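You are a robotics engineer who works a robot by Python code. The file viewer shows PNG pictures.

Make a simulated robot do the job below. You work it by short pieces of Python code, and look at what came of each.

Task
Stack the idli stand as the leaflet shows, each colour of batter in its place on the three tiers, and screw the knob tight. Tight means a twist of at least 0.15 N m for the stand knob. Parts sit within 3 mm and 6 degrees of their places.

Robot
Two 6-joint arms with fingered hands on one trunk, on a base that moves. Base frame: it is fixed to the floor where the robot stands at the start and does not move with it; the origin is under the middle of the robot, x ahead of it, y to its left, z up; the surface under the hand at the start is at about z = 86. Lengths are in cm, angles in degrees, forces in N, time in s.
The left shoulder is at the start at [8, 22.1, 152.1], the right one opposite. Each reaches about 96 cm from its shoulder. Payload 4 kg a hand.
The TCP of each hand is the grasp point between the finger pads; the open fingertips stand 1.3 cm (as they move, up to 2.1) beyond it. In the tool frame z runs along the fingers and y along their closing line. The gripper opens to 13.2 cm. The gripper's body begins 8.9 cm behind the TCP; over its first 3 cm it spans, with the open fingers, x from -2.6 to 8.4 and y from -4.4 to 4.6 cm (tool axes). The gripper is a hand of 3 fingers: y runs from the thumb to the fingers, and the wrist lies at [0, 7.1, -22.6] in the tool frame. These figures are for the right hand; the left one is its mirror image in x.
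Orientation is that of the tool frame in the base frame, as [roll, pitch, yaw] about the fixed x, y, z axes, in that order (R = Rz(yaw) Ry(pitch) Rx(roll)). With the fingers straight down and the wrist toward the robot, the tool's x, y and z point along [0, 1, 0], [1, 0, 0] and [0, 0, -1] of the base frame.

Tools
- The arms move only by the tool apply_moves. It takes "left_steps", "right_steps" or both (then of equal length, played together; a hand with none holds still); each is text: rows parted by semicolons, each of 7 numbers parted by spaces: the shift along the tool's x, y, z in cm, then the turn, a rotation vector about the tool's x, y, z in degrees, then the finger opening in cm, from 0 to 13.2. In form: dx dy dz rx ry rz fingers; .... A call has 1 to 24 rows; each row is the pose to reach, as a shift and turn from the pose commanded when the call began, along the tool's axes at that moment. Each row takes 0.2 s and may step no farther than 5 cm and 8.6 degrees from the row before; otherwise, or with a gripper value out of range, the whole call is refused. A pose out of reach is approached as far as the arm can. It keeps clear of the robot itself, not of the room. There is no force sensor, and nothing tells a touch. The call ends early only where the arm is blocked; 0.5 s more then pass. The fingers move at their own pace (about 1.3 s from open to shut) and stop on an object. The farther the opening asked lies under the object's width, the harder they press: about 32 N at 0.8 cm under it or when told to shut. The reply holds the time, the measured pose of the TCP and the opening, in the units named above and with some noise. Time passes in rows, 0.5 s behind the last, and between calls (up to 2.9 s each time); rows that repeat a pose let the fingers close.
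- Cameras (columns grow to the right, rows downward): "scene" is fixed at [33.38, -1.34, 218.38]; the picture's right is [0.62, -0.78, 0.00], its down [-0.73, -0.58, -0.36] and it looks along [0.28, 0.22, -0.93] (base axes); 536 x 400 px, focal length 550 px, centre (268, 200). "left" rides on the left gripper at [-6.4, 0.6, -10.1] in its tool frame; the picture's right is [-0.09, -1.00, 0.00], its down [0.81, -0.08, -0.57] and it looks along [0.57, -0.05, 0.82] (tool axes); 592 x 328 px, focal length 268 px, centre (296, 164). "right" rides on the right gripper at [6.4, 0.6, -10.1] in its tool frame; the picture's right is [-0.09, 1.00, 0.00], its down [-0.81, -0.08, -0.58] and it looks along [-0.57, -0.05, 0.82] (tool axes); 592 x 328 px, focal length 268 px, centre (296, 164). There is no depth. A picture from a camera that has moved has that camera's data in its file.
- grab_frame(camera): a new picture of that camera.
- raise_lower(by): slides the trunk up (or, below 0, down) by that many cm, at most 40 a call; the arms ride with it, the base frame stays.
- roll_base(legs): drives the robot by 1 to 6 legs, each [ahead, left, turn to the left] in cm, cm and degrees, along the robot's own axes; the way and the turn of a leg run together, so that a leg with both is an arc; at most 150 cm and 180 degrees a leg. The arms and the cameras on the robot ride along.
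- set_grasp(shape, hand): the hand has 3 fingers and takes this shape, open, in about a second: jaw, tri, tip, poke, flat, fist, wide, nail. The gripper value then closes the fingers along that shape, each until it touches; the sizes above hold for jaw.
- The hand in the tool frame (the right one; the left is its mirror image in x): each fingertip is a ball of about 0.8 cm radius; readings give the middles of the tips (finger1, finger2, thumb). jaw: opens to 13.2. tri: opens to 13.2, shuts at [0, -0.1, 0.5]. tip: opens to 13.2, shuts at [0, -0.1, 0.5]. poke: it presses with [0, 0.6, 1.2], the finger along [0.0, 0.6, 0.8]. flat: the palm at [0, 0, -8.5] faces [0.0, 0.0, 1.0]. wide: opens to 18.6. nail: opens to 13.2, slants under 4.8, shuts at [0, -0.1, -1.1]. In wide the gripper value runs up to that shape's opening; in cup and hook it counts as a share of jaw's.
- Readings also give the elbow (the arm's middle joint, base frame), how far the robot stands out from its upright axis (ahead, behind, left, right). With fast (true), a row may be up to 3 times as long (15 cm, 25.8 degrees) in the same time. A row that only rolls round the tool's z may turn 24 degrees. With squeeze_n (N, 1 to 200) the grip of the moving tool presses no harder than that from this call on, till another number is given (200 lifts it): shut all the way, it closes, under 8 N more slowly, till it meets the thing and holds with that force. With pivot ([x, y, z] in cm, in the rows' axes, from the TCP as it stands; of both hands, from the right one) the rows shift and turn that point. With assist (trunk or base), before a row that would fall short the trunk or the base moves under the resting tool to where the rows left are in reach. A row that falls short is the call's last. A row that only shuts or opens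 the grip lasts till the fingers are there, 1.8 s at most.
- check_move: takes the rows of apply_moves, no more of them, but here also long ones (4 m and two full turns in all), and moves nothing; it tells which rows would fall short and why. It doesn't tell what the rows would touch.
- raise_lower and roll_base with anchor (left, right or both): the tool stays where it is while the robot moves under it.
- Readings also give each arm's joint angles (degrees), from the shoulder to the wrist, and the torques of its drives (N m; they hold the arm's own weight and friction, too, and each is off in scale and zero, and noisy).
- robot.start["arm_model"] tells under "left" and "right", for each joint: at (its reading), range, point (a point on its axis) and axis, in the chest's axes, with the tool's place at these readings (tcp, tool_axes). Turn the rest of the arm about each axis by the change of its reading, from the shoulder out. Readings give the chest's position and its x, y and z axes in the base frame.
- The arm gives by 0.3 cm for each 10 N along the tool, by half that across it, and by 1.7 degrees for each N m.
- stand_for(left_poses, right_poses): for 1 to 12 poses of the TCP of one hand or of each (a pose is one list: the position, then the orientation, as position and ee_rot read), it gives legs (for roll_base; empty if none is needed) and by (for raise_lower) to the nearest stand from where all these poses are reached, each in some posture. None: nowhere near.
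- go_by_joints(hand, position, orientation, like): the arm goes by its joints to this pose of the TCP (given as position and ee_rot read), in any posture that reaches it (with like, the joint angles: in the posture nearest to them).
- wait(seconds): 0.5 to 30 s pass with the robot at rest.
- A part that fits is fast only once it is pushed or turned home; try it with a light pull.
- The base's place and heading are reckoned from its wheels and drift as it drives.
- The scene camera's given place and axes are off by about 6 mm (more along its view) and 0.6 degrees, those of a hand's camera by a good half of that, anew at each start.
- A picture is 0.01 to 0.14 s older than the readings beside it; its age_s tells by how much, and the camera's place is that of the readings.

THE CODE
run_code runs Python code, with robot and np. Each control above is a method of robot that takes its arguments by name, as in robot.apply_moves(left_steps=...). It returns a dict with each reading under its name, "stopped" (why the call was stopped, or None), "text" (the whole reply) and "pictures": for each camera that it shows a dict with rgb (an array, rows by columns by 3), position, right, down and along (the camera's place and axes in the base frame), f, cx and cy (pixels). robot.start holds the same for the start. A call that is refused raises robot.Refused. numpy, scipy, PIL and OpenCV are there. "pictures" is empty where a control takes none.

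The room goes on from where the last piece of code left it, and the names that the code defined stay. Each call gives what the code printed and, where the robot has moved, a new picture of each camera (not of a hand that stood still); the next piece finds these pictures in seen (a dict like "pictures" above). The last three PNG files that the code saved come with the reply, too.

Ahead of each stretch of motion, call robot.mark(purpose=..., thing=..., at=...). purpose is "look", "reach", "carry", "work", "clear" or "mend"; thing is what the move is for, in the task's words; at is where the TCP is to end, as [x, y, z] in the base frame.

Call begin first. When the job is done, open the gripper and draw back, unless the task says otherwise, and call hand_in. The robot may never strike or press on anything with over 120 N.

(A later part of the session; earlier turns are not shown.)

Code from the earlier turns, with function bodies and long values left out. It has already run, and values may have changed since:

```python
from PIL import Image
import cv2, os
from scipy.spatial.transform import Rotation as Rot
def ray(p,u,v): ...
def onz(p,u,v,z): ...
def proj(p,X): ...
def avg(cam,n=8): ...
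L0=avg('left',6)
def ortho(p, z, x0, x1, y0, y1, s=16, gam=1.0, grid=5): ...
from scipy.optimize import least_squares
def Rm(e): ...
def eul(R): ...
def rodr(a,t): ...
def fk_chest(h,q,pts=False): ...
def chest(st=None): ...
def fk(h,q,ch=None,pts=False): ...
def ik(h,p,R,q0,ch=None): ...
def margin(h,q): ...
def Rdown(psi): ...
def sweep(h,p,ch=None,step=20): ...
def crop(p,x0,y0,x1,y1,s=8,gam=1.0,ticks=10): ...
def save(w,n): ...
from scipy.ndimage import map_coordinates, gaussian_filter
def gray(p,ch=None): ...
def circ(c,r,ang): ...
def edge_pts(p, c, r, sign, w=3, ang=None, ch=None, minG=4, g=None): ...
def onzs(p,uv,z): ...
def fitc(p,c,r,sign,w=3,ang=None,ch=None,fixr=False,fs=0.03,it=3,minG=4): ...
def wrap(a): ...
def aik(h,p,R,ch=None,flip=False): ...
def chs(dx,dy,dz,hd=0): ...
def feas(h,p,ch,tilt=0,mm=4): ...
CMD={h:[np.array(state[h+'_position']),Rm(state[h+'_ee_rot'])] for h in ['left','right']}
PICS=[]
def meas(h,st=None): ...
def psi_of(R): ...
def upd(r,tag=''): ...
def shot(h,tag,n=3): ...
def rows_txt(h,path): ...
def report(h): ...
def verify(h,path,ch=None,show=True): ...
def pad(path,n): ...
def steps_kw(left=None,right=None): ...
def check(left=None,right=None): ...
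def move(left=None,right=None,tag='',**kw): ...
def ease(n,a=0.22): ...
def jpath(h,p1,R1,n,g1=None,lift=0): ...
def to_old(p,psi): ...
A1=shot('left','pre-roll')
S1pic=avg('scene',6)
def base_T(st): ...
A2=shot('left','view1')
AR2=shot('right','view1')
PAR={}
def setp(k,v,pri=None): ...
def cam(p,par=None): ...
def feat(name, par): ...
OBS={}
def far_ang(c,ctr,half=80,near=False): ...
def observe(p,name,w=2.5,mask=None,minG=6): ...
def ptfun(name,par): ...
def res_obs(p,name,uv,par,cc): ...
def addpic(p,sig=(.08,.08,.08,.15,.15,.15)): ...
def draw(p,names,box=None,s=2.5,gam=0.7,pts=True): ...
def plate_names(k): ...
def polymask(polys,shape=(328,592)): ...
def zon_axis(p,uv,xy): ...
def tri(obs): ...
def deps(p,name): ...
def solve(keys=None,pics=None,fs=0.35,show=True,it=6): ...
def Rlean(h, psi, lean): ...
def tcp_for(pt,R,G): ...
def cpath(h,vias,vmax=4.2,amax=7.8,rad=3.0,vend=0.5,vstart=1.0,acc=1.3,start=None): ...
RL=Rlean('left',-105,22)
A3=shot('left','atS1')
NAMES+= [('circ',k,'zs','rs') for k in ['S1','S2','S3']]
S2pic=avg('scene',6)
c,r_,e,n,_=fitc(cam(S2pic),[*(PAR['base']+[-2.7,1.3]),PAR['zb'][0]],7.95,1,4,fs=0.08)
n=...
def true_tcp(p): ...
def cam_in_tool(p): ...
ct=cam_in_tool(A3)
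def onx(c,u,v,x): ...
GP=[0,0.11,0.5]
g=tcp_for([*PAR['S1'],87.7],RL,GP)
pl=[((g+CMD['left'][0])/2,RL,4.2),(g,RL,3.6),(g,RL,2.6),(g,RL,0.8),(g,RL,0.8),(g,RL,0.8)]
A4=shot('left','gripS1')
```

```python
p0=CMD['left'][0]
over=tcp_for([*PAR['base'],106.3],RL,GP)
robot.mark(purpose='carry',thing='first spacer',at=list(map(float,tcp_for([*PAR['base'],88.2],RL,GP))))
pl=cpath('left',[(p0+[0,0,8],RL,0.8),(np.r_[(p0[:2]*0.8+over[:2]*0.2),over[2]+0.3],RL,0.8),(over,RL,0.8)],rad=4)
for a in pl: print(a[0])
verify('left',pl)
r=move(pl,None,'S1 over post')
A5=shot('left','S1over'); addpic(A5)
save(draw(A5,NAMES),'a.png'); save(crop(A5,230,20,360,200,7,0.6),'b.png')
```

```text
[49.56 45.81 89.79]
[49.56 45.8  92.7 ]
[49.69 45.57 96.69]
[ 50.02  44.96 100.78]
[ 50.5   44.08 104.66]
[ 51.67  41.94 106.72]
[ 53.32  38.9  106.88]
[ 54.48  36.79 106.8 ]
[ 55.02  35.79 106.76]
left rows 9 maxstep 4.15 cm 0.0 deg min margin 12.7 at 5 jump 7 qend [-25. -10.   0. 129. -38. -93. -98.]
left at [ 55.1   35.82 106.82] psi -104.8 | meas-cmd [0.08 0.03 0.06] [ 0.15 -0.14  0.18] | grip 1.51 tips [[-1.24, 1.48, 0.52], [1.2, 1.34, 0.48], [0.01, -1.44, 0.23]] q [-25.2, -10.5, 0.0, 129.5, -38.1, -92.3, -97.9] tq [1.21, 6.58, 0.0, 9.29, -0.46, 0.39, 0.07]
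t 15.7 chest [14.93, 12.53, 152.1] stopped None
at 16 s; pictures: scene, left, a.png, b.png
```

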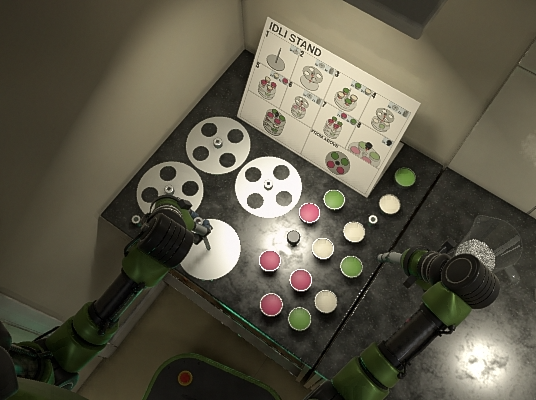

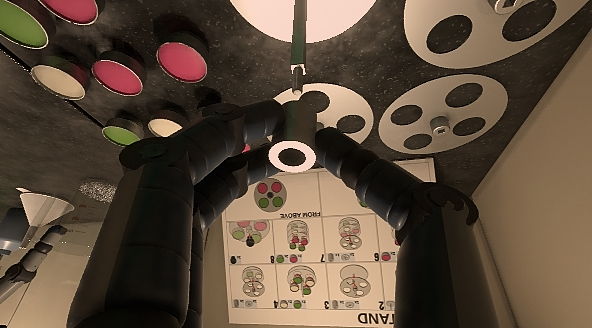

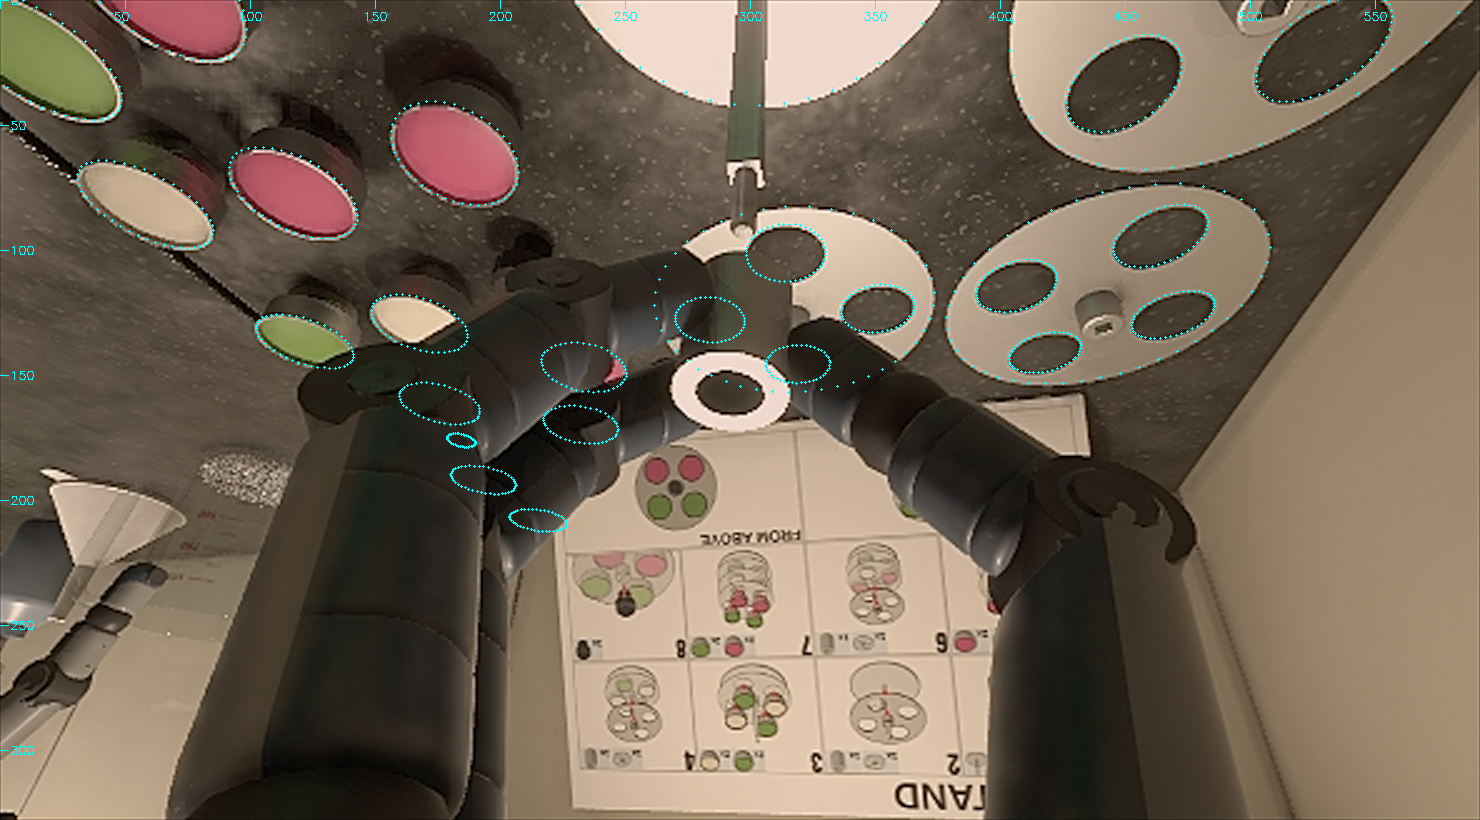

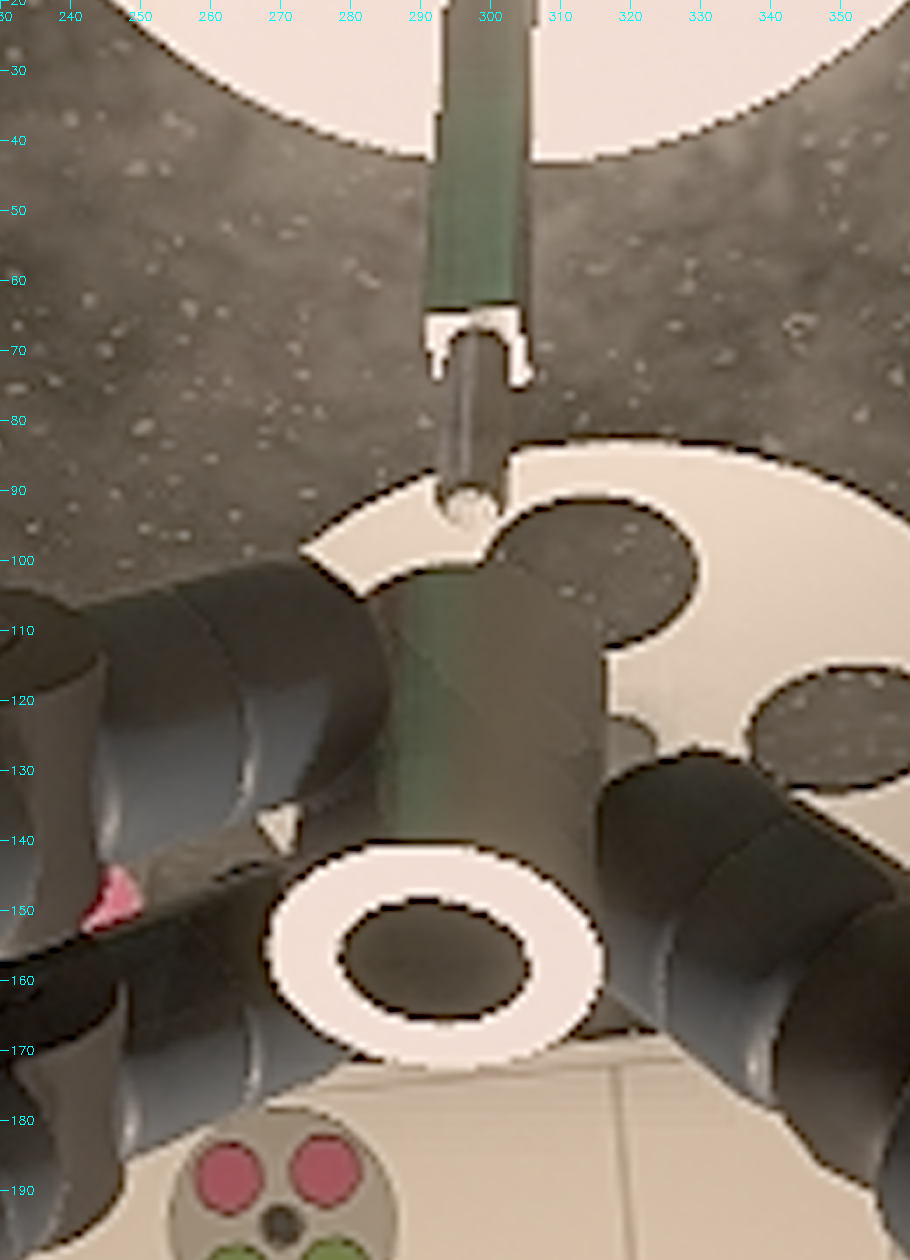

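```python
A5['mask']=polymask([[(65,328),(130,175),(118,155),(140,138),(200,115),(205,102),(275,98),(318,100),(320,128),(345,128),(420,183),(460,185),(480,215),(500,328)]])
setp('zst',103.1,1); setp('zsq',101.15,1)
for w in (3,2):
    for n in plate_names('PL1')+plate_names('PL3')+plate_names('PL2')+[('base',)]+[('cup',k) for k in ['P2','P3','W4','G3']]: observe(A5,n,w)
    solve(show=['base','zp','zb','Rb','Rp','he_left','d_leftS1over'] if w==2 else False)
B=PAR['base']
print('stud',zon_axis(A5,(297.0,92.3),B),'sq',zon_axis(A5,(298.2,69.7),B))
z=zon_axis(A5,(298.2,69.7),B)[0]
for uv in [(290.5,64.8),(304.2,63.5),(306.2,74.6),(292,75.5)]:
    d=onz(cam(A5),*uv,z)[:2]-B; print('corner',d,np.linalg.norm(d),np.degrees(np.arctan2(d[1],d[0])))
print('inner r of S1',fitc(cam(A3),[*PAR['S1'],PAR['zs'][0]],0.6,-1,3)[:4])
def circ3(c,Rr,r,ang): return c+(np.stack([r*np.cos(ang),r*np.sin(ang),0*ang],-1))@Rr.T
def held_fit(p,c0,rings,R0=None,w=4,yaw=False,mask=None,it=4,pri=None,show=True,fs=0.3):
    """rings: list of (offset xyz in part frame, radius, sign, angles or None); returns centre, R in world"""
    c=cam(p); g=gaussian_filter(gray(p),0.5); c0=np.array(c0,float); R0=np.eye(3) if R0 is None else R0
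    def local(cc,RR):
        o=dict(c); o['position']=RR.T@(c['position']-cc)
        for k in('right','down','along'): o[k]=RR.T@c[k]
        return o
    for k in range(it):
        lc=local(c0,R0); E=[]
        for off,r,sg,ang in rings:
            uv=edge_pts(lc,np.array(off,float),r,sg,max(1.5,w/1.6**k),ang,None,5,g)
            if mask is not None and len(uv): uv=uv[~mask[uv[:,1].astype(int),uv[:,0].astype(int)]]
            E.append(uv)
        def f(x):
            RR=R0@Rot.from_rotvec([x[3],x[4],x[5] if yaw else 0]).as_matrix(); l=local(c0+x[:3],RR); out=[]
            for (off,r,sg,ang),uv in zip(rings,E):
                if len(uv): out.append(res_obs({'hand':'-'},('circ','c','z','r'),uv,{'c':np.array(off[:2],float),'z':np.array([off[2]]),'r':np.array([r])},type('D',(),{'__getitem__':lambda s,i:l})()))
            return np.r_[np.concatenate(out),x[5]*(0.01 if yaw else 1)]
        s=least_squares(f,np.zeros(6),loss='cauchy',f_scale=max(fs,w/3/2**k),x_scale=[1,1,1,.2,.2,.2]); x=s.x
        c0=c0+x[:3]; R0=R0@Rot.from_rotvec([x[3],x[4],x[5] if yaw else 0]).as_matrix()
    if show: print('held',np.round(c0,3).tolist(),'axis',np.round(R0[:,2],4).tolist(),'tilt %.1f'%np.degrees(np.arccos(min(1,R0[2,2]))),'yaw %.2f'%np.degrees(np.arctan2(R0[1,0],R0[0,0])),'n',[len(e) for e in E],'med %.2f in %.2f'%(np.median(np.abs(s.fun)),np.mean(np.abs(s.fun)<0.6)))
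    return c0,R0
def draw_held(p,c0,R0,rings,box,s=7,gam=0.6):
    w=crop(p,*box,s,gam,10 if s>=4 else 50)
    for off,r,sg,ang in rings:
        for u,v in (proj(cam(p),circ3(c0+R0@np.array(off,float),R0,r,np.radians(np.arange(0,360,8))))-box[:2])*s:
            if abs(u)<1e4 and abs(v)<1e4: cv2.circle(w,(int(u),int(v)),1,(0,255,255),-1)
    return w
ri=fitc(cam(A3),[*PAR['S1'],PAR['zs'][0]],0.6,-1,3)[1]
SR=[((0,0,0),1.05,1,None),((0,0,0),ri,-1,None)]
c0=onz(cam(A5),292.2,156.6,107.45)
c1,R1=held_fit(A5,c0,SR,Rot.from_rotvec([0,-0.1,0]).as_matrix(),w=5)
SR2=SR+[((0,0,-2.72),1.05,-1,np.radians(np.linspace(170,230,24)))]
c2,R2=held_fit(A5,c1,SR2,R1,w=3)
save(draw_held(A5,c2,R2,SR2,(230,50,360,190),7),'a.png')
Image.fromarray(crop(A5,220,170,410,328,7,0.9,0)[::-1,::-1]).save('b.png')
```

```text
he_left [-0.088, 0.165, -0.392, -0.329, -0.056, 0.137] +- [0.09, 0.1, 0.15, 0.07, 0.11, 0.11]
zp [86.308] +- [0.17]
Rp [8.701] +- [0.03]
zb [86.533] +- [0.17]
Rb [7.917] +- [0.02]
base [55.159, 35.631] +- [0.1, 0.09]
d_leftS1over [-0.025, 0.008, -0.052, 0.03, 0.043, 0.019] +- [0.05, 0.05, 0.05, 0.08, 0.07, 0.08]
  pic left S1over 1130 med 0.12 in 0.99
stud (np.float64(103.0939023941277), array([-0.01, -0.03])) sq (np.float64(101.21006782239336), array([-0.  , -0.02]))
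corner [-0.4  -0.39] 0.5622831677988407 -135.38628680154216
corner [-0.37  0.39] 0.5379474884722026 133.16939492158224
corner [0.41 0.4 ] 0.5702677999376158 43.9133342365009
corner [ 0.35 -0.45] 0.5691831374653241 -52.12644933214256
inner r of S1 (array([49.7 , 45.65, 88.86]), np.float64(0.6171003253236415), np.float64(0.005623013211157102), np.int64(90))
held [54.811, 35.566, 107.606] axis [-0.1331, -0.0247, 0.9908] tilt 7.8 yaw -0.02 n [90, 90] med 0.17 in 1.00
held [54.801, 35.569, 107.613] axis [-0.1318, -0.0277, 0.9909] tilt 7.7 yaw -0.02 n [90, 90, 20] med 0.16 in 1.00
at 16 s; pictures: a.png, b.png
```

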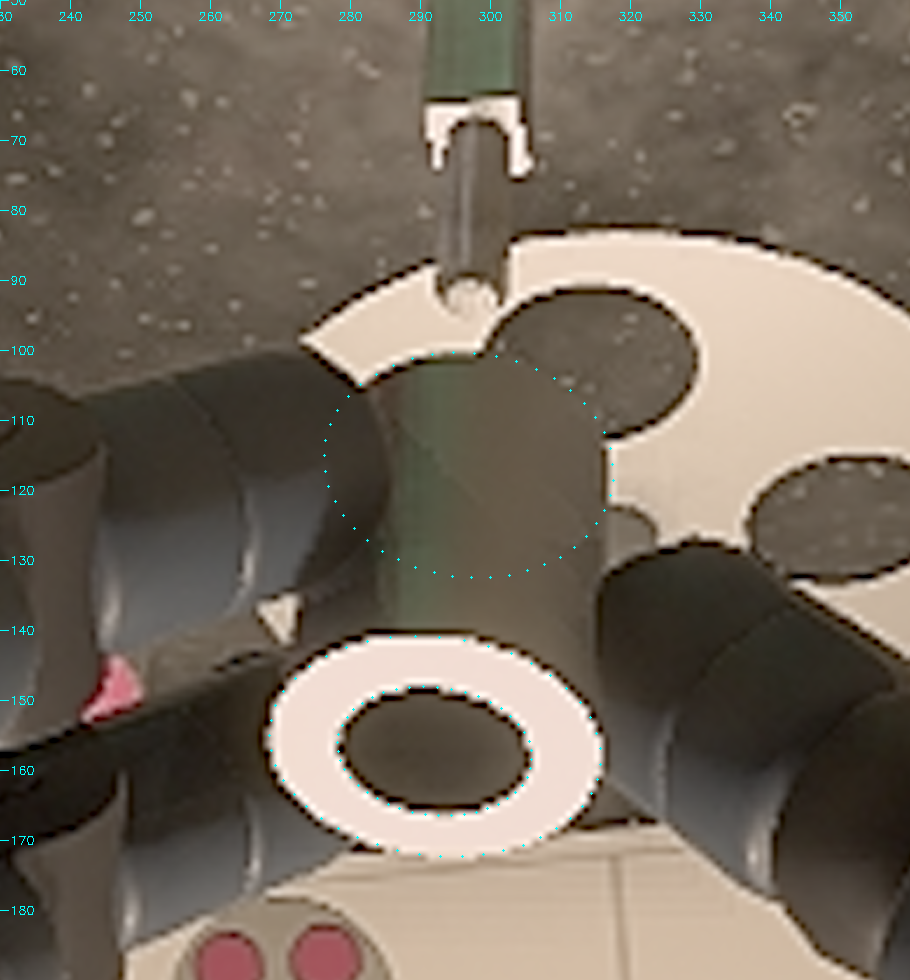

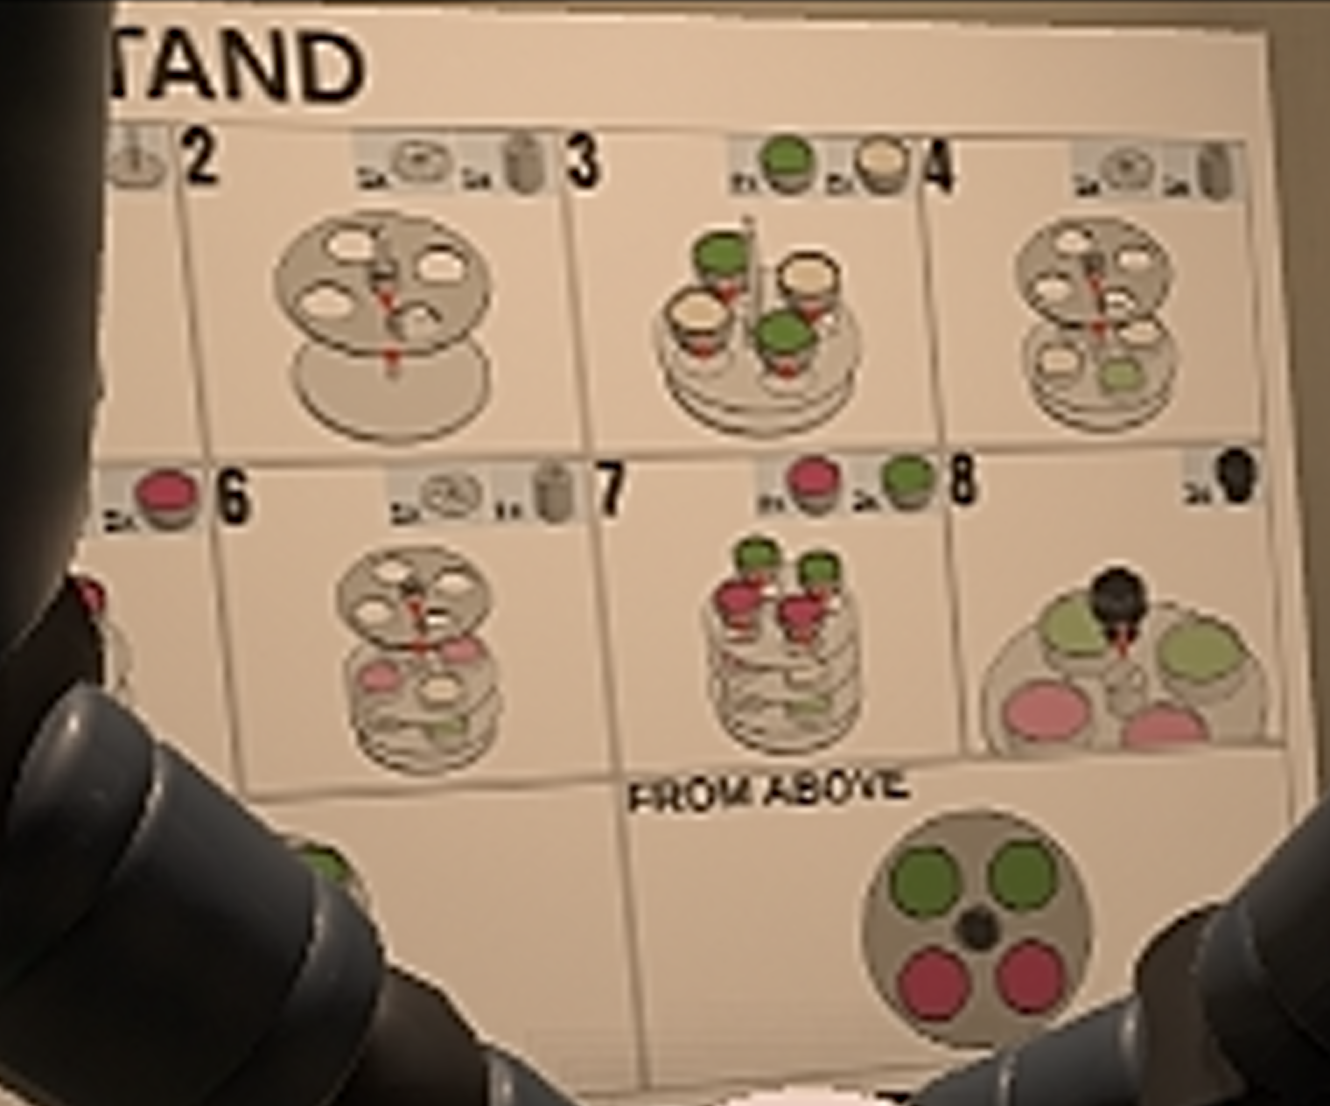

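```python
def align_rot(a,b=(0,0,1)):
    v=np.cross(a,b); s=np.linalg.norm(v); return np.eye(3) if s<1e-9 else rodr(v/s,np.arcsin(s))
def moved(pose,D,frm,to):
    # rigidly move the commanded pose so that the world point frm goes to 'to' with rotation D
    return np.array(to,float)+D@(pose[0]-frm),D@pose[1]
bot=c2-2.72*R2[:,2]; D=align_rot(R2[:,2]); print(bot)
a=moved(CMD['left'],D,bot,[*B,103.6]); b=moved(CMD['left'],D,bot,[*B,101.7])
pl=cpath('left',[(*a,0.8,1.5),(*b,0.8,1.0)],rad=0.3); verify('left',pl)
r=move(pl,None,'S1 on stud')
A6=shot('left','S1stud'); addpic(A6); A6['mask']=A5['mask']
def reg(p,names,ws=(3,2),extra=[],show=True):
    k='d_'+p['hand']+p['tag']
    for w in ws:
        for n in names: observe(p,n,w)
        solve([k]+extra,[p],show=(w==ws[-1]) and show)
reg(A6,plate_names('PL1')+plate_names('PL3')+plate_names('PL2')+[('base',)]+[('cup',k) for k in ['P2','P3','W4','G3']],extra=['base'])
c3,R3=held_fit(A6,[*B,104.42],SR,np.eye(3),w=5)
save(draw_held(A6,c3,R3,SR2,(230,20,360,190),7),'a.png')
```

```text
[ 55.16  35.64 104.92]
left rows 5 maxstep 0.94 cm 2.7 deg min margin 17.0 at 2 jump 2 qend [ -23.   -7.    0.  123.  -35.  -95. -101.]
left at [ 55.32  35.73 103.58] psi -104.5 | meas-cmd [ 0.06 -0.1   0.04] [0.24 0.11 0.3 ] | grip 1.47 tips [[-1.13, 1.26, 0.51], [1.25, 1.19, 0.53], [0.04, -1.66, 0.32]] q [-23.1, -6.9, 0.0, 122.4, -34.9, -95.3, -100.9] tq [-0.17, 7.03, 0.0, 9.2, -0.56, 0.29, 0.08]
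t 17.1 chest [14.93, 12.54, 152.1] stopped None
d_leftS1stud [-0.101, 0.171, 0.093, 0.036, 0.042, -0.012] +- [0.01, 0.02, 0.01, 0.02, 0.04, 0.02]
base [55.161, 35.636] +- [0.02, 0.02]
  pic left S1stud 910 med 0.12 in 0.98
held [55.237, 35.74, 104.267] axis [-0.0016, 0.0286, 0.9996] tilt 1.6 yaw -0.00 n [90, 90] med 0.15 in 0.99
at 17 s; pictures: scene, left, a.png
```

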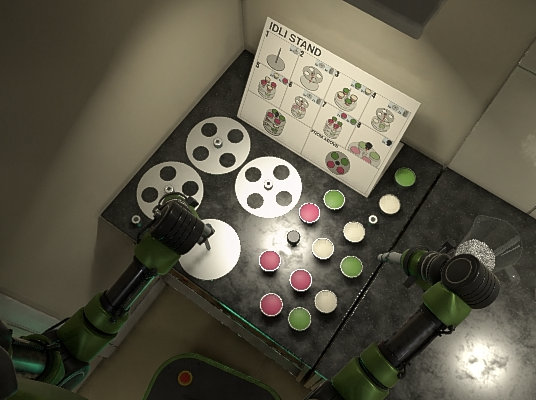

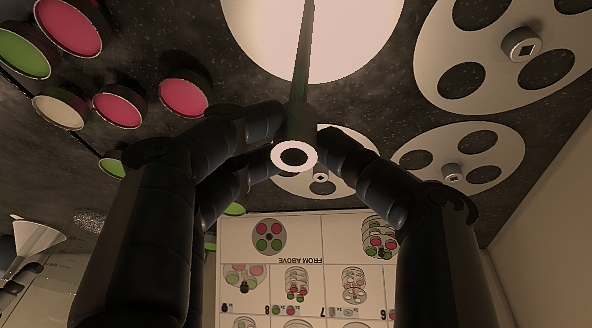

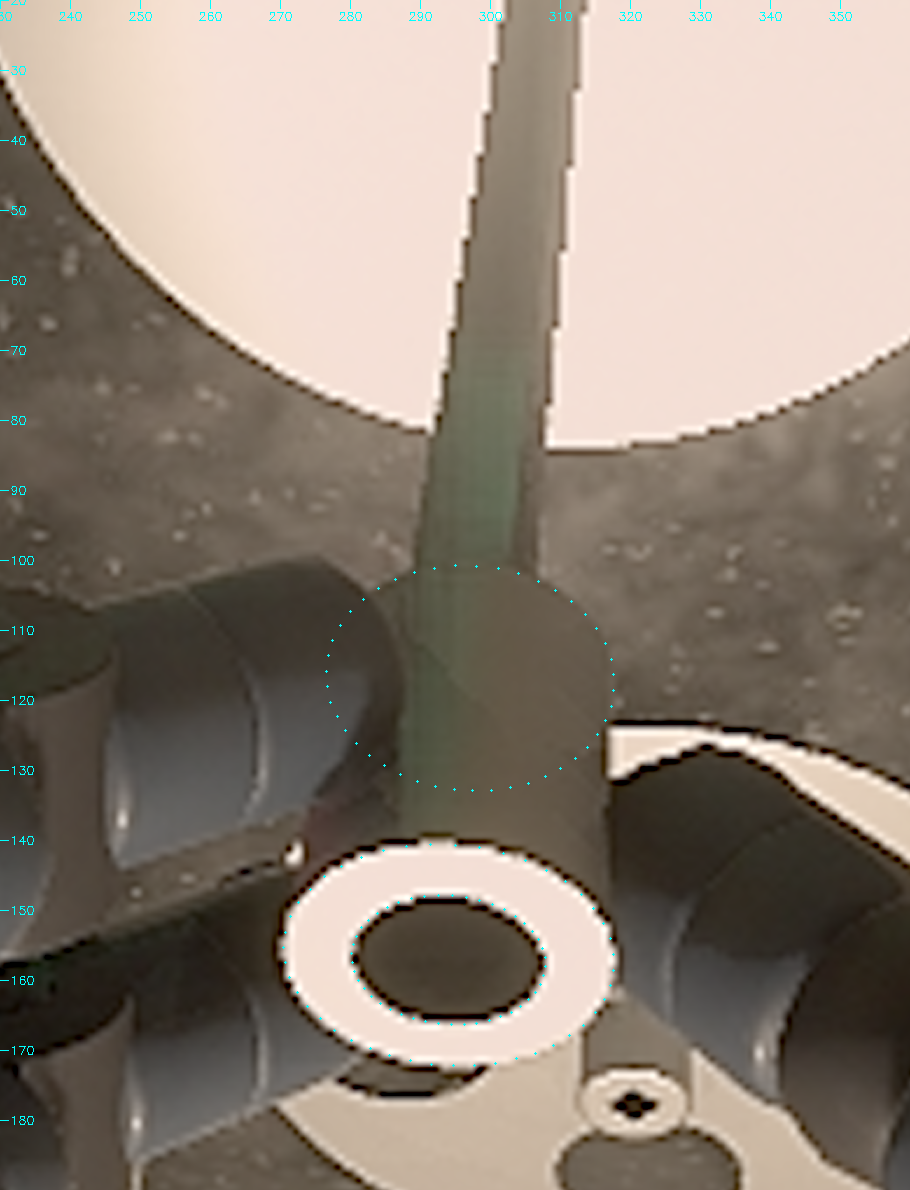

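```python
def in_cam(p,X,R=None):
    c=cam(p); M=np.array([c['right'],c['down'],c['along']]); return M@(X-c['position']),(None if R is None else M@R[:,2])
np.set_printoptions(precision=3)
print(in_cam(A5,c2,R2),in_cam(A6,c3,R3))
for p in (A3,A5,A6):
    t,R=true_tcp(p); print(p['tag'],t-p['cmd'][0],np.degrees(Rot.from_matrix(R@p['cmd'][1].T).as_rotvec()),cam(p)['position'],p['age_s'])
print(c2,c3,CMD['left'][0],A5['cmd'][0])
c4,R4=held_fit(A6,c3,SR2,R3,w=2); print(c4-2.72*R4[:,2])
solve(show=['base','zb','zp','he_left','d_leftS1stud','d_leftS1over','rs','zs'])
c4,R4=held_fit(A6,c3,SR,R3,w=2); print(c4-2.72*R4[:,2])
c5,R5=held_fit(A5,c2,SR,R2,w=2); print(c5-2.72*R5[:,2])
```

```text
(array([-0.173, -0.28 , 11.871]), array([-0.08 ,  0.766, -0.638])) (array([-0.086, -0.289, 11.932]), array([-0.053,  0.761, -0.647]))
atS1 [0.049 0.028 0.151] [ 0.05  -0.01   0.084] [39.501 47.834 96.194] 0.05
S1over [0.057 0.037 0.005] [ 0.184 -0.101  0.194] [ 45.16   37.646 114.231] 0.02
S1stud [-0.043  0.072  0.13 ] [0.274 0.148 0.293] [ 46.527  37.933 112.127] 0.021
[ 54.801  35.569 107.613] [ 55.237  35.74  104.267] [ 55.262  35.829 103.543] [ 55.018  35.791 106.764]
held [55.209, 35.746, 104.291] axis [0.004, 0.0288, 0.9996] tilt 1.7 yaw -0.01 n [90, 90, 9] med 0.16 in 0.99
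[ 55.198  35.668 101.573]
he_left [-0.09, 0.184, -0.411, -0.322, -0.05, 0.133] +- [0.09, 0.1, 0.15, 0.06, 0.11, 0.11]
zp [86.309] +- [0.17]
zb [86.535] +- [0.17]
base [55.184, 35.59] +- [0.1, 0.08]
zs [88.861] +- [0.17]
rs [1.05] +- [0.0]
d_leftS1over [0.003, -0.032, -0.067, 0.022, 0.036, 0.018] +- [0.05, 0.04, 0.04, 0.07, 0.07, 0.07]
d_leftS1stud [-0.077, 0.126, 0.078, 0.032, 0.034, -0.008] +- [0.04, 0.04, 0.04, 0.07, 0.07, 0.07]
  pic left S1over 1130 med 0.12 in 0.99
  pic left S1stud 910 med 0.12 in 0.98
held [55.258, 35.696, 104.276] axis [-0.0017, 0.0286, 0.9996] tilt 1.6 yaw -0.00 n [90, 90] med 0.15 in 0.99
[ 55.262  35.619 101.557]
held [54.833, 35.528, 107.615] axis [-0.1331, -0.0247, 0.9908] tilt 7.8 yaw -0.02 n [90, 90] med 0.17 in 1.00
[ 55.195  35.595 104.92 ]
at 17 s; pictures: none, as the robot has not moved
```

```python
MOUNT={}
for h in ['left','right']:
    p=robot.start['pictures'][h]; t,R=meas(h,robot.start); Rc=np.array([p['right'],p['down'],p['along']]).T
    print(h,R.T@(p['position']-t),(R.T@Rc).T.round(3).tolist())
for p in PICS:
    t,R=p['tcp']; Rc=np.array([p['right'],p['down'],p['along']]).T; print(p['hand'],p['tag'],R.T@(p['position']-t),(R.T@Rc)[:,2])
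```

```text
left [ -6.43    0.471 -10.222] [[-0.092, -0.996, -0.001], [0.815, -0.074, -0.575], [0.573, -0.054, 0.818]]
right [  6.33    0.595 -10.132] [[-0.093, 0.996, -0.003], [-0.814, -0.078, -0.576], [-0.574, -0.051, 0.817]]
left start [ -6.43    0.471 -10.222] [ 0.573 -0.054  0.818]
left pre-roll [ -6.422   0.72  -10.129] [ 0.571 -0.055  0.819]
right pre-roll [  6.313   0.699 -10.187] [-0.572 -0.051  0.819]
left view1 [ -6.421   0.626 -10.24 ] [ 0.572 -0.056  0.818]
right view1 [  6.481   0.762 -10.305] [-0.572 -0.053  0.819]
left atS1 [ -6.532   0.546 -10.146] [ 0.574 -0.054  0.817]
left gripS1 [ -6.529   0.685 -10.163] [ 0.574 -0.053  0.817]
left S1over [ -6.43    0.653 -10.276] [ 0.573 -0.053  0.818]
left S1stud [ -6.379   0.592 -10.02 ] [ 0.573 -0.052  0.818]
at 17 s; pictures: none, as the robot has not moved
```

```python
def orth(M): U,_,Vt=np.linalg.svd(M); return U@Vt
MOUNT={'left':(np.array([-6.42,0.6,-10.14]),orth(np.array([[-0.093,-0.996,0],[0.815,-0.076,-0.575],[0.573,-0.054,0.818]]).T)),
       'right':(np.array([6.42,0.6,-10.14]),orth(np.array([[-0.093,0.996,0],[-0.815,-0.076,-0.575],[-0.573,-0.054,0.818]]).T))}
def rebase(p):
    # camera pose = mean of the picture's reading and the TCP reading
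    if p.get('rebased'): return
    mt,mR=MOUNT[p['hand']]; Rc=orth(np.array([p['right'],p['down'],p['along']]).T); R1=Rc@mR.T; t1=np.array(p['position'])-R1@mt
    t2,R2_=p['tcp']; t=(t1+t2)/2; R=orth(R1+R2_); p['tcp']=(t,R); Rc=R@mR
    p['position']=t+R@mt; p['right'],p['down'],p['along']=Rc.T; p['_R']=Rc; p['rebased']=True
def addpic(p,sig=(.05,.05,.05,.1,.1,.1)):
    rebase(p); setp('d_'+p['hand']+p['tag'],np.zeros(6),sig)
for p in (L0,A1,A2,AR2,A3,A4,A5,A6): addpic(p)
solve(show=['base','zb','zp','he_left','d_leftS1stud','d_leftS1over','rs','zs'],it=10)
for p in (A2,A3,A5,A6):
    t,R=true_tcp(p); print(p['tag'],t-p['cmd'][0],np.degrees(Rot.from_matrix(R@p['cmd'][1].T).as_rotvec()))
c4,R4=held_fit(A6,c3,SR,R3,w=2); print(c4-2.72*R4[:,2])
c5,R5=held_fit(A5,c2,SR,R2,w=2); print(c5-2.72*R5[:,2])
```

```text
he_left [-0.105, 0.245, -0.474, -0.336, -0.022, 0.097] +- [0.07, 0.08, 0.12, 0.05, 0.09, 0.08]
zp [86.406] +- [0.13]
zb [86.632] +- [0.14]
base [55.18, 35.586] +- [0.07, 0.06]
zs [88.957] +- [0.13]
rs [1.048] +- [0.0]
d_leftS1over [-0.011, -0.046, -0.021, 0.009, 0.035, 0.006] +- [0.03, 0.03, 0.03, 0.05, 0.05, 0.05]
d_leftS1stud [-0.034, 0.097, 0.014, 0.003, 0.044, -0.046] +- [0.03, 0.03, 0.02, 0.05, 0.05, 0.05]
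  pic left S1over 1130 med 0.12 in 0.99
  pic left S1stud 910 med 0.12 in 0.98
view1 [ 0.046 -0.015  0.047] [ 0.065 -0.077  0.109]
atS1 [0.022 0.046 0.113] [ 0.025 -0.115  0.104]
S1over [ 0.035 -0.039  0.097] [ 0.146 -0.114  0.174]
S1stud [ 0.057 -0.023 -0.   ] [0.196 0.147 0.216]
held [55.262, 35.687, 104.353] axis [-0.0016, 0.0286, 0.9996] tilt 1.6 yaw -0.00 n [90, 90] med 0.15 in 0.99
[ 55.266  35.609 101.634]
held [54.836, 35.532, 107.687] axis [-0.1331, -0.0246, 0.9908] tilt 7.8 yaw -0.02 n [90, 90] med 0.17 in 1.00
[ 55.198  35.599 104.992]
at 17 s; pictures: none, as the robot has not moved
```

```python
B=PAR['base'].copy(); zb=PAR['zb'][0]
bot=c4-2.72*R4[:,2]; bot[:2]+=0.35*(B-bot[:2])
D=align_rot((R4[:,2]*0.7+0.3*np.array([0,0,1]))/np.linalg.norm(R4[:,2]*0.7+0.3*np.array([0,0,1])))
a=moved(CMD['left'],D,bot,[*B,101.45]); b=moved(CMD['left'],D,bot,[*B,100.6]); c=moved(CMD['left'],D,bot,[*B,98.6])
lean_now=np.degrees(np.arcsin(c[1][2,0])); print('lean',lean_now)
ax=c[1][:,1]; D2=rodr(ax,np.radians(24-lean_now)); piv=np.array([*B,98.6+1.55])
d=moved(c,D2,piv,[*B,96.0]); e=moved(c,D2,piv,[*B,zb+0.25+1.55])
print(eul(d[1]),d[1].T@(np.array([*B,96.0])-d[0]))
pl=cpath('left',[(*a,0.8,0.4),(*b,0.8,0.5),(*c,0.8,1.2),(*d,0.8,1.5),(*e,0.8,2.2)],rad=0.2,vstart=0.3,vend=0.4,acc=0.7); verify('left',pl)
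r=move(pl,None,'S1 down',squeeze_n=3)
A7=shot('left','S1down'); addpic(A7)
save(draw(A7,NAMES),'a.png')
```

```text
lean 14.719332409454635
[177.377 -23.991 -13.704] [-0.074  0.175  0.365]
left rows 14 maxstep 2.07 cm 2.6 deg min margin 19.6 at 0 jump 4 qend [-23. -15.   0. 103. -39. -66. -79.]
left at [55.11 35.92 88.91] psi -104.6 | meas-cmd [-0.04   0.129  0.122] [-0.118 -0.187  0.172] | grip 1.4 tips [[-1.2, 1.44, 0.54], [1.2, 1.33, 0.52], [-0.04, -1.74, 0.41]] q [-23.1, -14.7, 0.0, 102.4, -38.8, -65.5, -78.1] tq [-0.42, 5.86, -0.17, 9.8, -0.64, 0.44, 0.11]
t 20.3 chest [14.89, 12.53, 152.1] stopped None
at 20 s; pictures: scene, left, a.png
```

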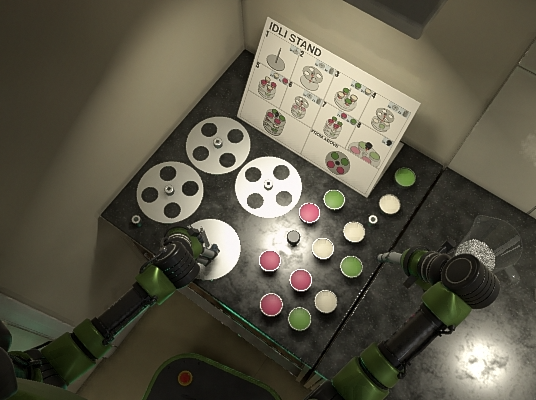

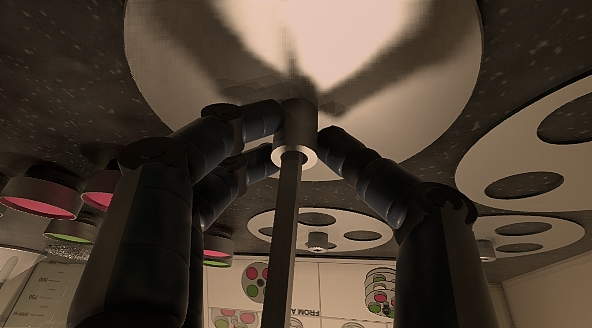

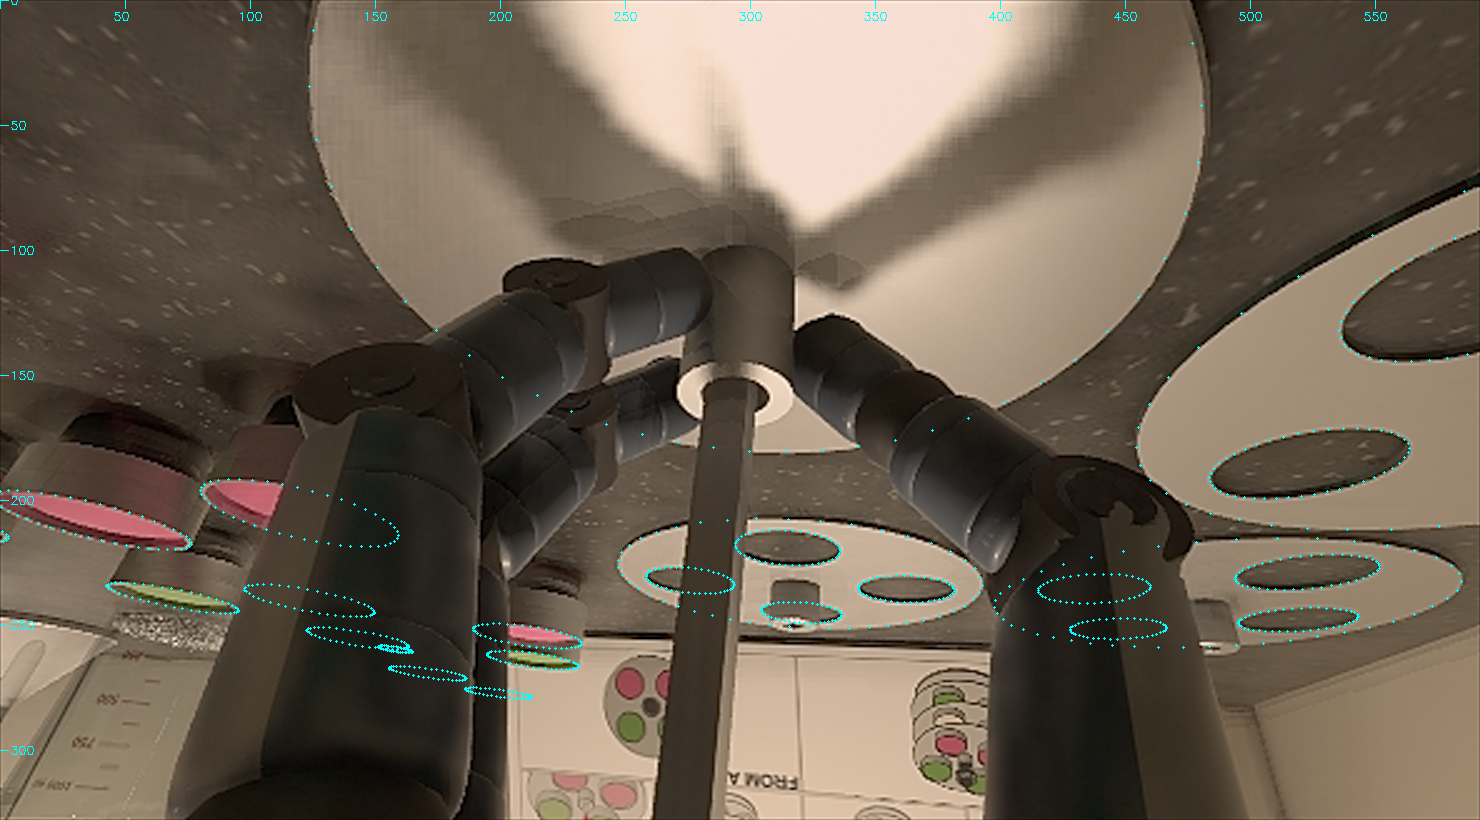

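```python
A7['mask']=polymask([[(65,328),(130,175),(118,155),(140,138),(200,115),(205,102),(275,98),(318,100),(320,128),(345,128),(420,183),(460,185),(480,215),(500,328)]])
for w in (3,2):
    for n in plate_names('PL1')+plate_names('PL3')+plate_names('PL2')+[('base',)]+[('cup',k) for k in ['P3']]: observe(A7,n,w)
    solve(show=['base','zp','zb','he_left','d_leftS1down','PL1'] if w==2 else False)
def post_edges(p,zs,B):
    c=cam(p); g=gaussian_filter(gray(p),0.5); v=B-c['position'][:2]; D=np.linalg.norm(v); v/=D; n=np.array([-v[1],v[0]])
    s=np.arange(-1,1,0.005); prof=[]
    for z in zs:
        X=np.c_[B[0]+s*n[0],B[1]+s*n[1],np.full(len(s),z)]; uv=proj(c,X); prof.append(map_coordinates(g,[uv[:,1]-.5,uv[:,0]-.5],order=1))
    return s,np.array(prof),np.degrees(np.arctan2(v[1],v[0])),D
import matplotlib; matplotlib.use('Agg'); import matplotlib.pyplot as plt
fig,axs=plt.subplots(3,1,figsize=(12,11))
for ax_,(p,zs,B_) in zip(axs,[(A7,np.arange(91.3,95,0.05),PAR['base']),(A6,np.arange(93,99,0.05),PAR['base']),(A1,np.arange(87.5,90.5,0.05),PAR['base0'])]):
    s,pr_,az,D=post_edges(p,zs,B_); m=pr_.mean(0); d=np.abs(np.gradient(pr_,axis=1)).mean(0); ax_.plot(s,np.gradient(m)); ax_.plot(s,d); ax_.grid(); ax_.set_xticks(np.arange(-1,1,.1)); ax_.set_title('%s az %.1f D %.2f'%(p['tag'],az,D))
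plt.savefig('a.png'); plt.close()
print('spacer',held_fit(A7,[*PAR['base'],89.5],SR,w=4)[0])
for p,uv in [(L0,[(105,109.5),(79,162),(488,212)]),(A3,[(184,109),(113,154),(470,207)]),(A4,[(223,111),(152,150),(443,198)])]:
    ct=cam_in_tool(p); print(p['tips'][0],onx(ct,*uv[0],-2.15),onx(ct,*uv[1],-2.3),onx(ct,*uv[2],-1.2))
```

```text
he_left [-0.098, 0.237, -0.464, -0.335, -0.024, 0.111] +- [0.06, 0.08, 0.12, 0.04, 0.08, 0.08]
zp [86.406] +- [0.12]
zb [86.639] +- [0.12]
base [55.179, 35.601] +- [0.07, 0.06]
PL1 [60.753, 53.73, 47.938] +- [0.07, 0.05, 0.11]
d_leftS1down [0.007, -0.016, -0.016, 0.032, -0.008, 0.012] +- [0.03, 0.02, 0.03, 0.05, 0.05, 0.05]
  pic left S1stud 910 med 0.12 in 0.98
  pic left S1down 483 med 0.13 in 0.98
Traceback (most recent call last):
  File "code29", line 12, in <module>
    import matplotlib; matplotlib.use('Agg'); import matplotlib.pyplot as plt
    ^^^^^^^^^^^^^^^^^
ModuleNotFoundError: No module named 'matplotlib'
at 20 s; pictures: none, as the robot has not moved
```

```python
from scipy.signal import find_peaks
def post_yaw(p,zs,B_):
    s,pr_,az,D=post_edges(p,zs,B_); m=pr_.mean(0); d=np.abs(gaussian_filter(np.gradient(m),3))
    pk,_=find_peaks(d,height=d.max()*0.04); print(p['tag'],'az %.1f D %.2f'%(az,D),[(round(float(s[k]),3),round(float(np.gradient(m)[k]),2)) for k in pk])
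for p,zs,B_ in [(A7,np.arange(91.3,92.3,0.02),PAR['base']),(A7,np.arange(93,95,0.02),PAR['base']),(A6,np.arange(93,99,0.05),PAR['base']),(A5,np.arange(96,98.5,0.05),PAR['base']),(A1,np.arange(87.5,90.5,0.05),PAR['base0'])]: post_yaw(p,zs,B_)
print('spacer',held_fit(A7,[*PAR['base'],89.5],SR,w=4)[0])
for p,uv in [(L0,[(105,109.5),(79,162),(488,212)]),(A3,[(184,109),(113,154),(470,207)]),(A4,[(223,111),(152,150),(443,198)])]:
    ct=cam_in_tool(p); print(p['tips'][0],onx(ct,*uv[0],-2.15),onx(ct,*uv[1],-2.3),onx(ct,*uv[2],-1.2))
save(crop(A7,240,130,340,328,6,0.6),'a.png')
save(crop(A7,0,150,130,260,9,0.6),'b.png')
```

```text
S1down az -13.5 D 10.34 [(-0.92, 0.27), (-0.765, 0.39), (-0.575, 0.32), (-0.485, -4.35), (-0.4, 0.2), (0.29, 2.66), (0.38, -0.3), (0.475, 3.12), (0.53, -0.21), (0.61, -0.28), (0.77, -0.25), (0.85, -0.2)]
S1down az -13.5 D 10.34 [(-0.78, -0.23), (-0.67, -0.53), (-0.565, 0.88), (-0.485, -6.41), (0.285, 6.79), (0.38, -0.67), (0.47, 7.02), (0.535, -0.4), (0.805, -0.27), (0.915, -1.55)]
S1stud az -14.8 D 8.93 [(-0.5, -8.39), (0.265, 0.52), (0.435, 7.45)]
S1over az -11.4 D 10.20 [(-0.47, -8.61), (0.41, 6.54)]
pre-roll az 36.4 D 23.76 [(-0.68, 0.19), (-0.53, -4.31), (-0.38, 0.25), (-0.1, -0.71), (0.395, -0.34), (0.53, 4.59), (0.675, -0.32)]
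held [55.116, 35.689, 89.628] axis [-0.0397, 0.0345, 0.9986] tilt 3.0 yaw 0.05 n [71, 70] med 0.14 in 0.96
spacer [55.116 35.689 89.628]
[-1.11  7.4   0.5 ] [-2.15   6.843 -1.981] [-2.3    5.594 -5.245] [-1.2   -5.862 -4.905]
[-1.17  3.09  0.54] [-2.15   4.346 -1.642] [-2.3   5.02 -4.91] [-1.2   -5.098 -4.78 ]
[-1.24  1.48  0.52] [-2.15   2.979 -1.539] [-2.3    4.178 -4.599] [-1.2   -4.402 -4.447]
at 20 s; pictures: a.png, b.png
```

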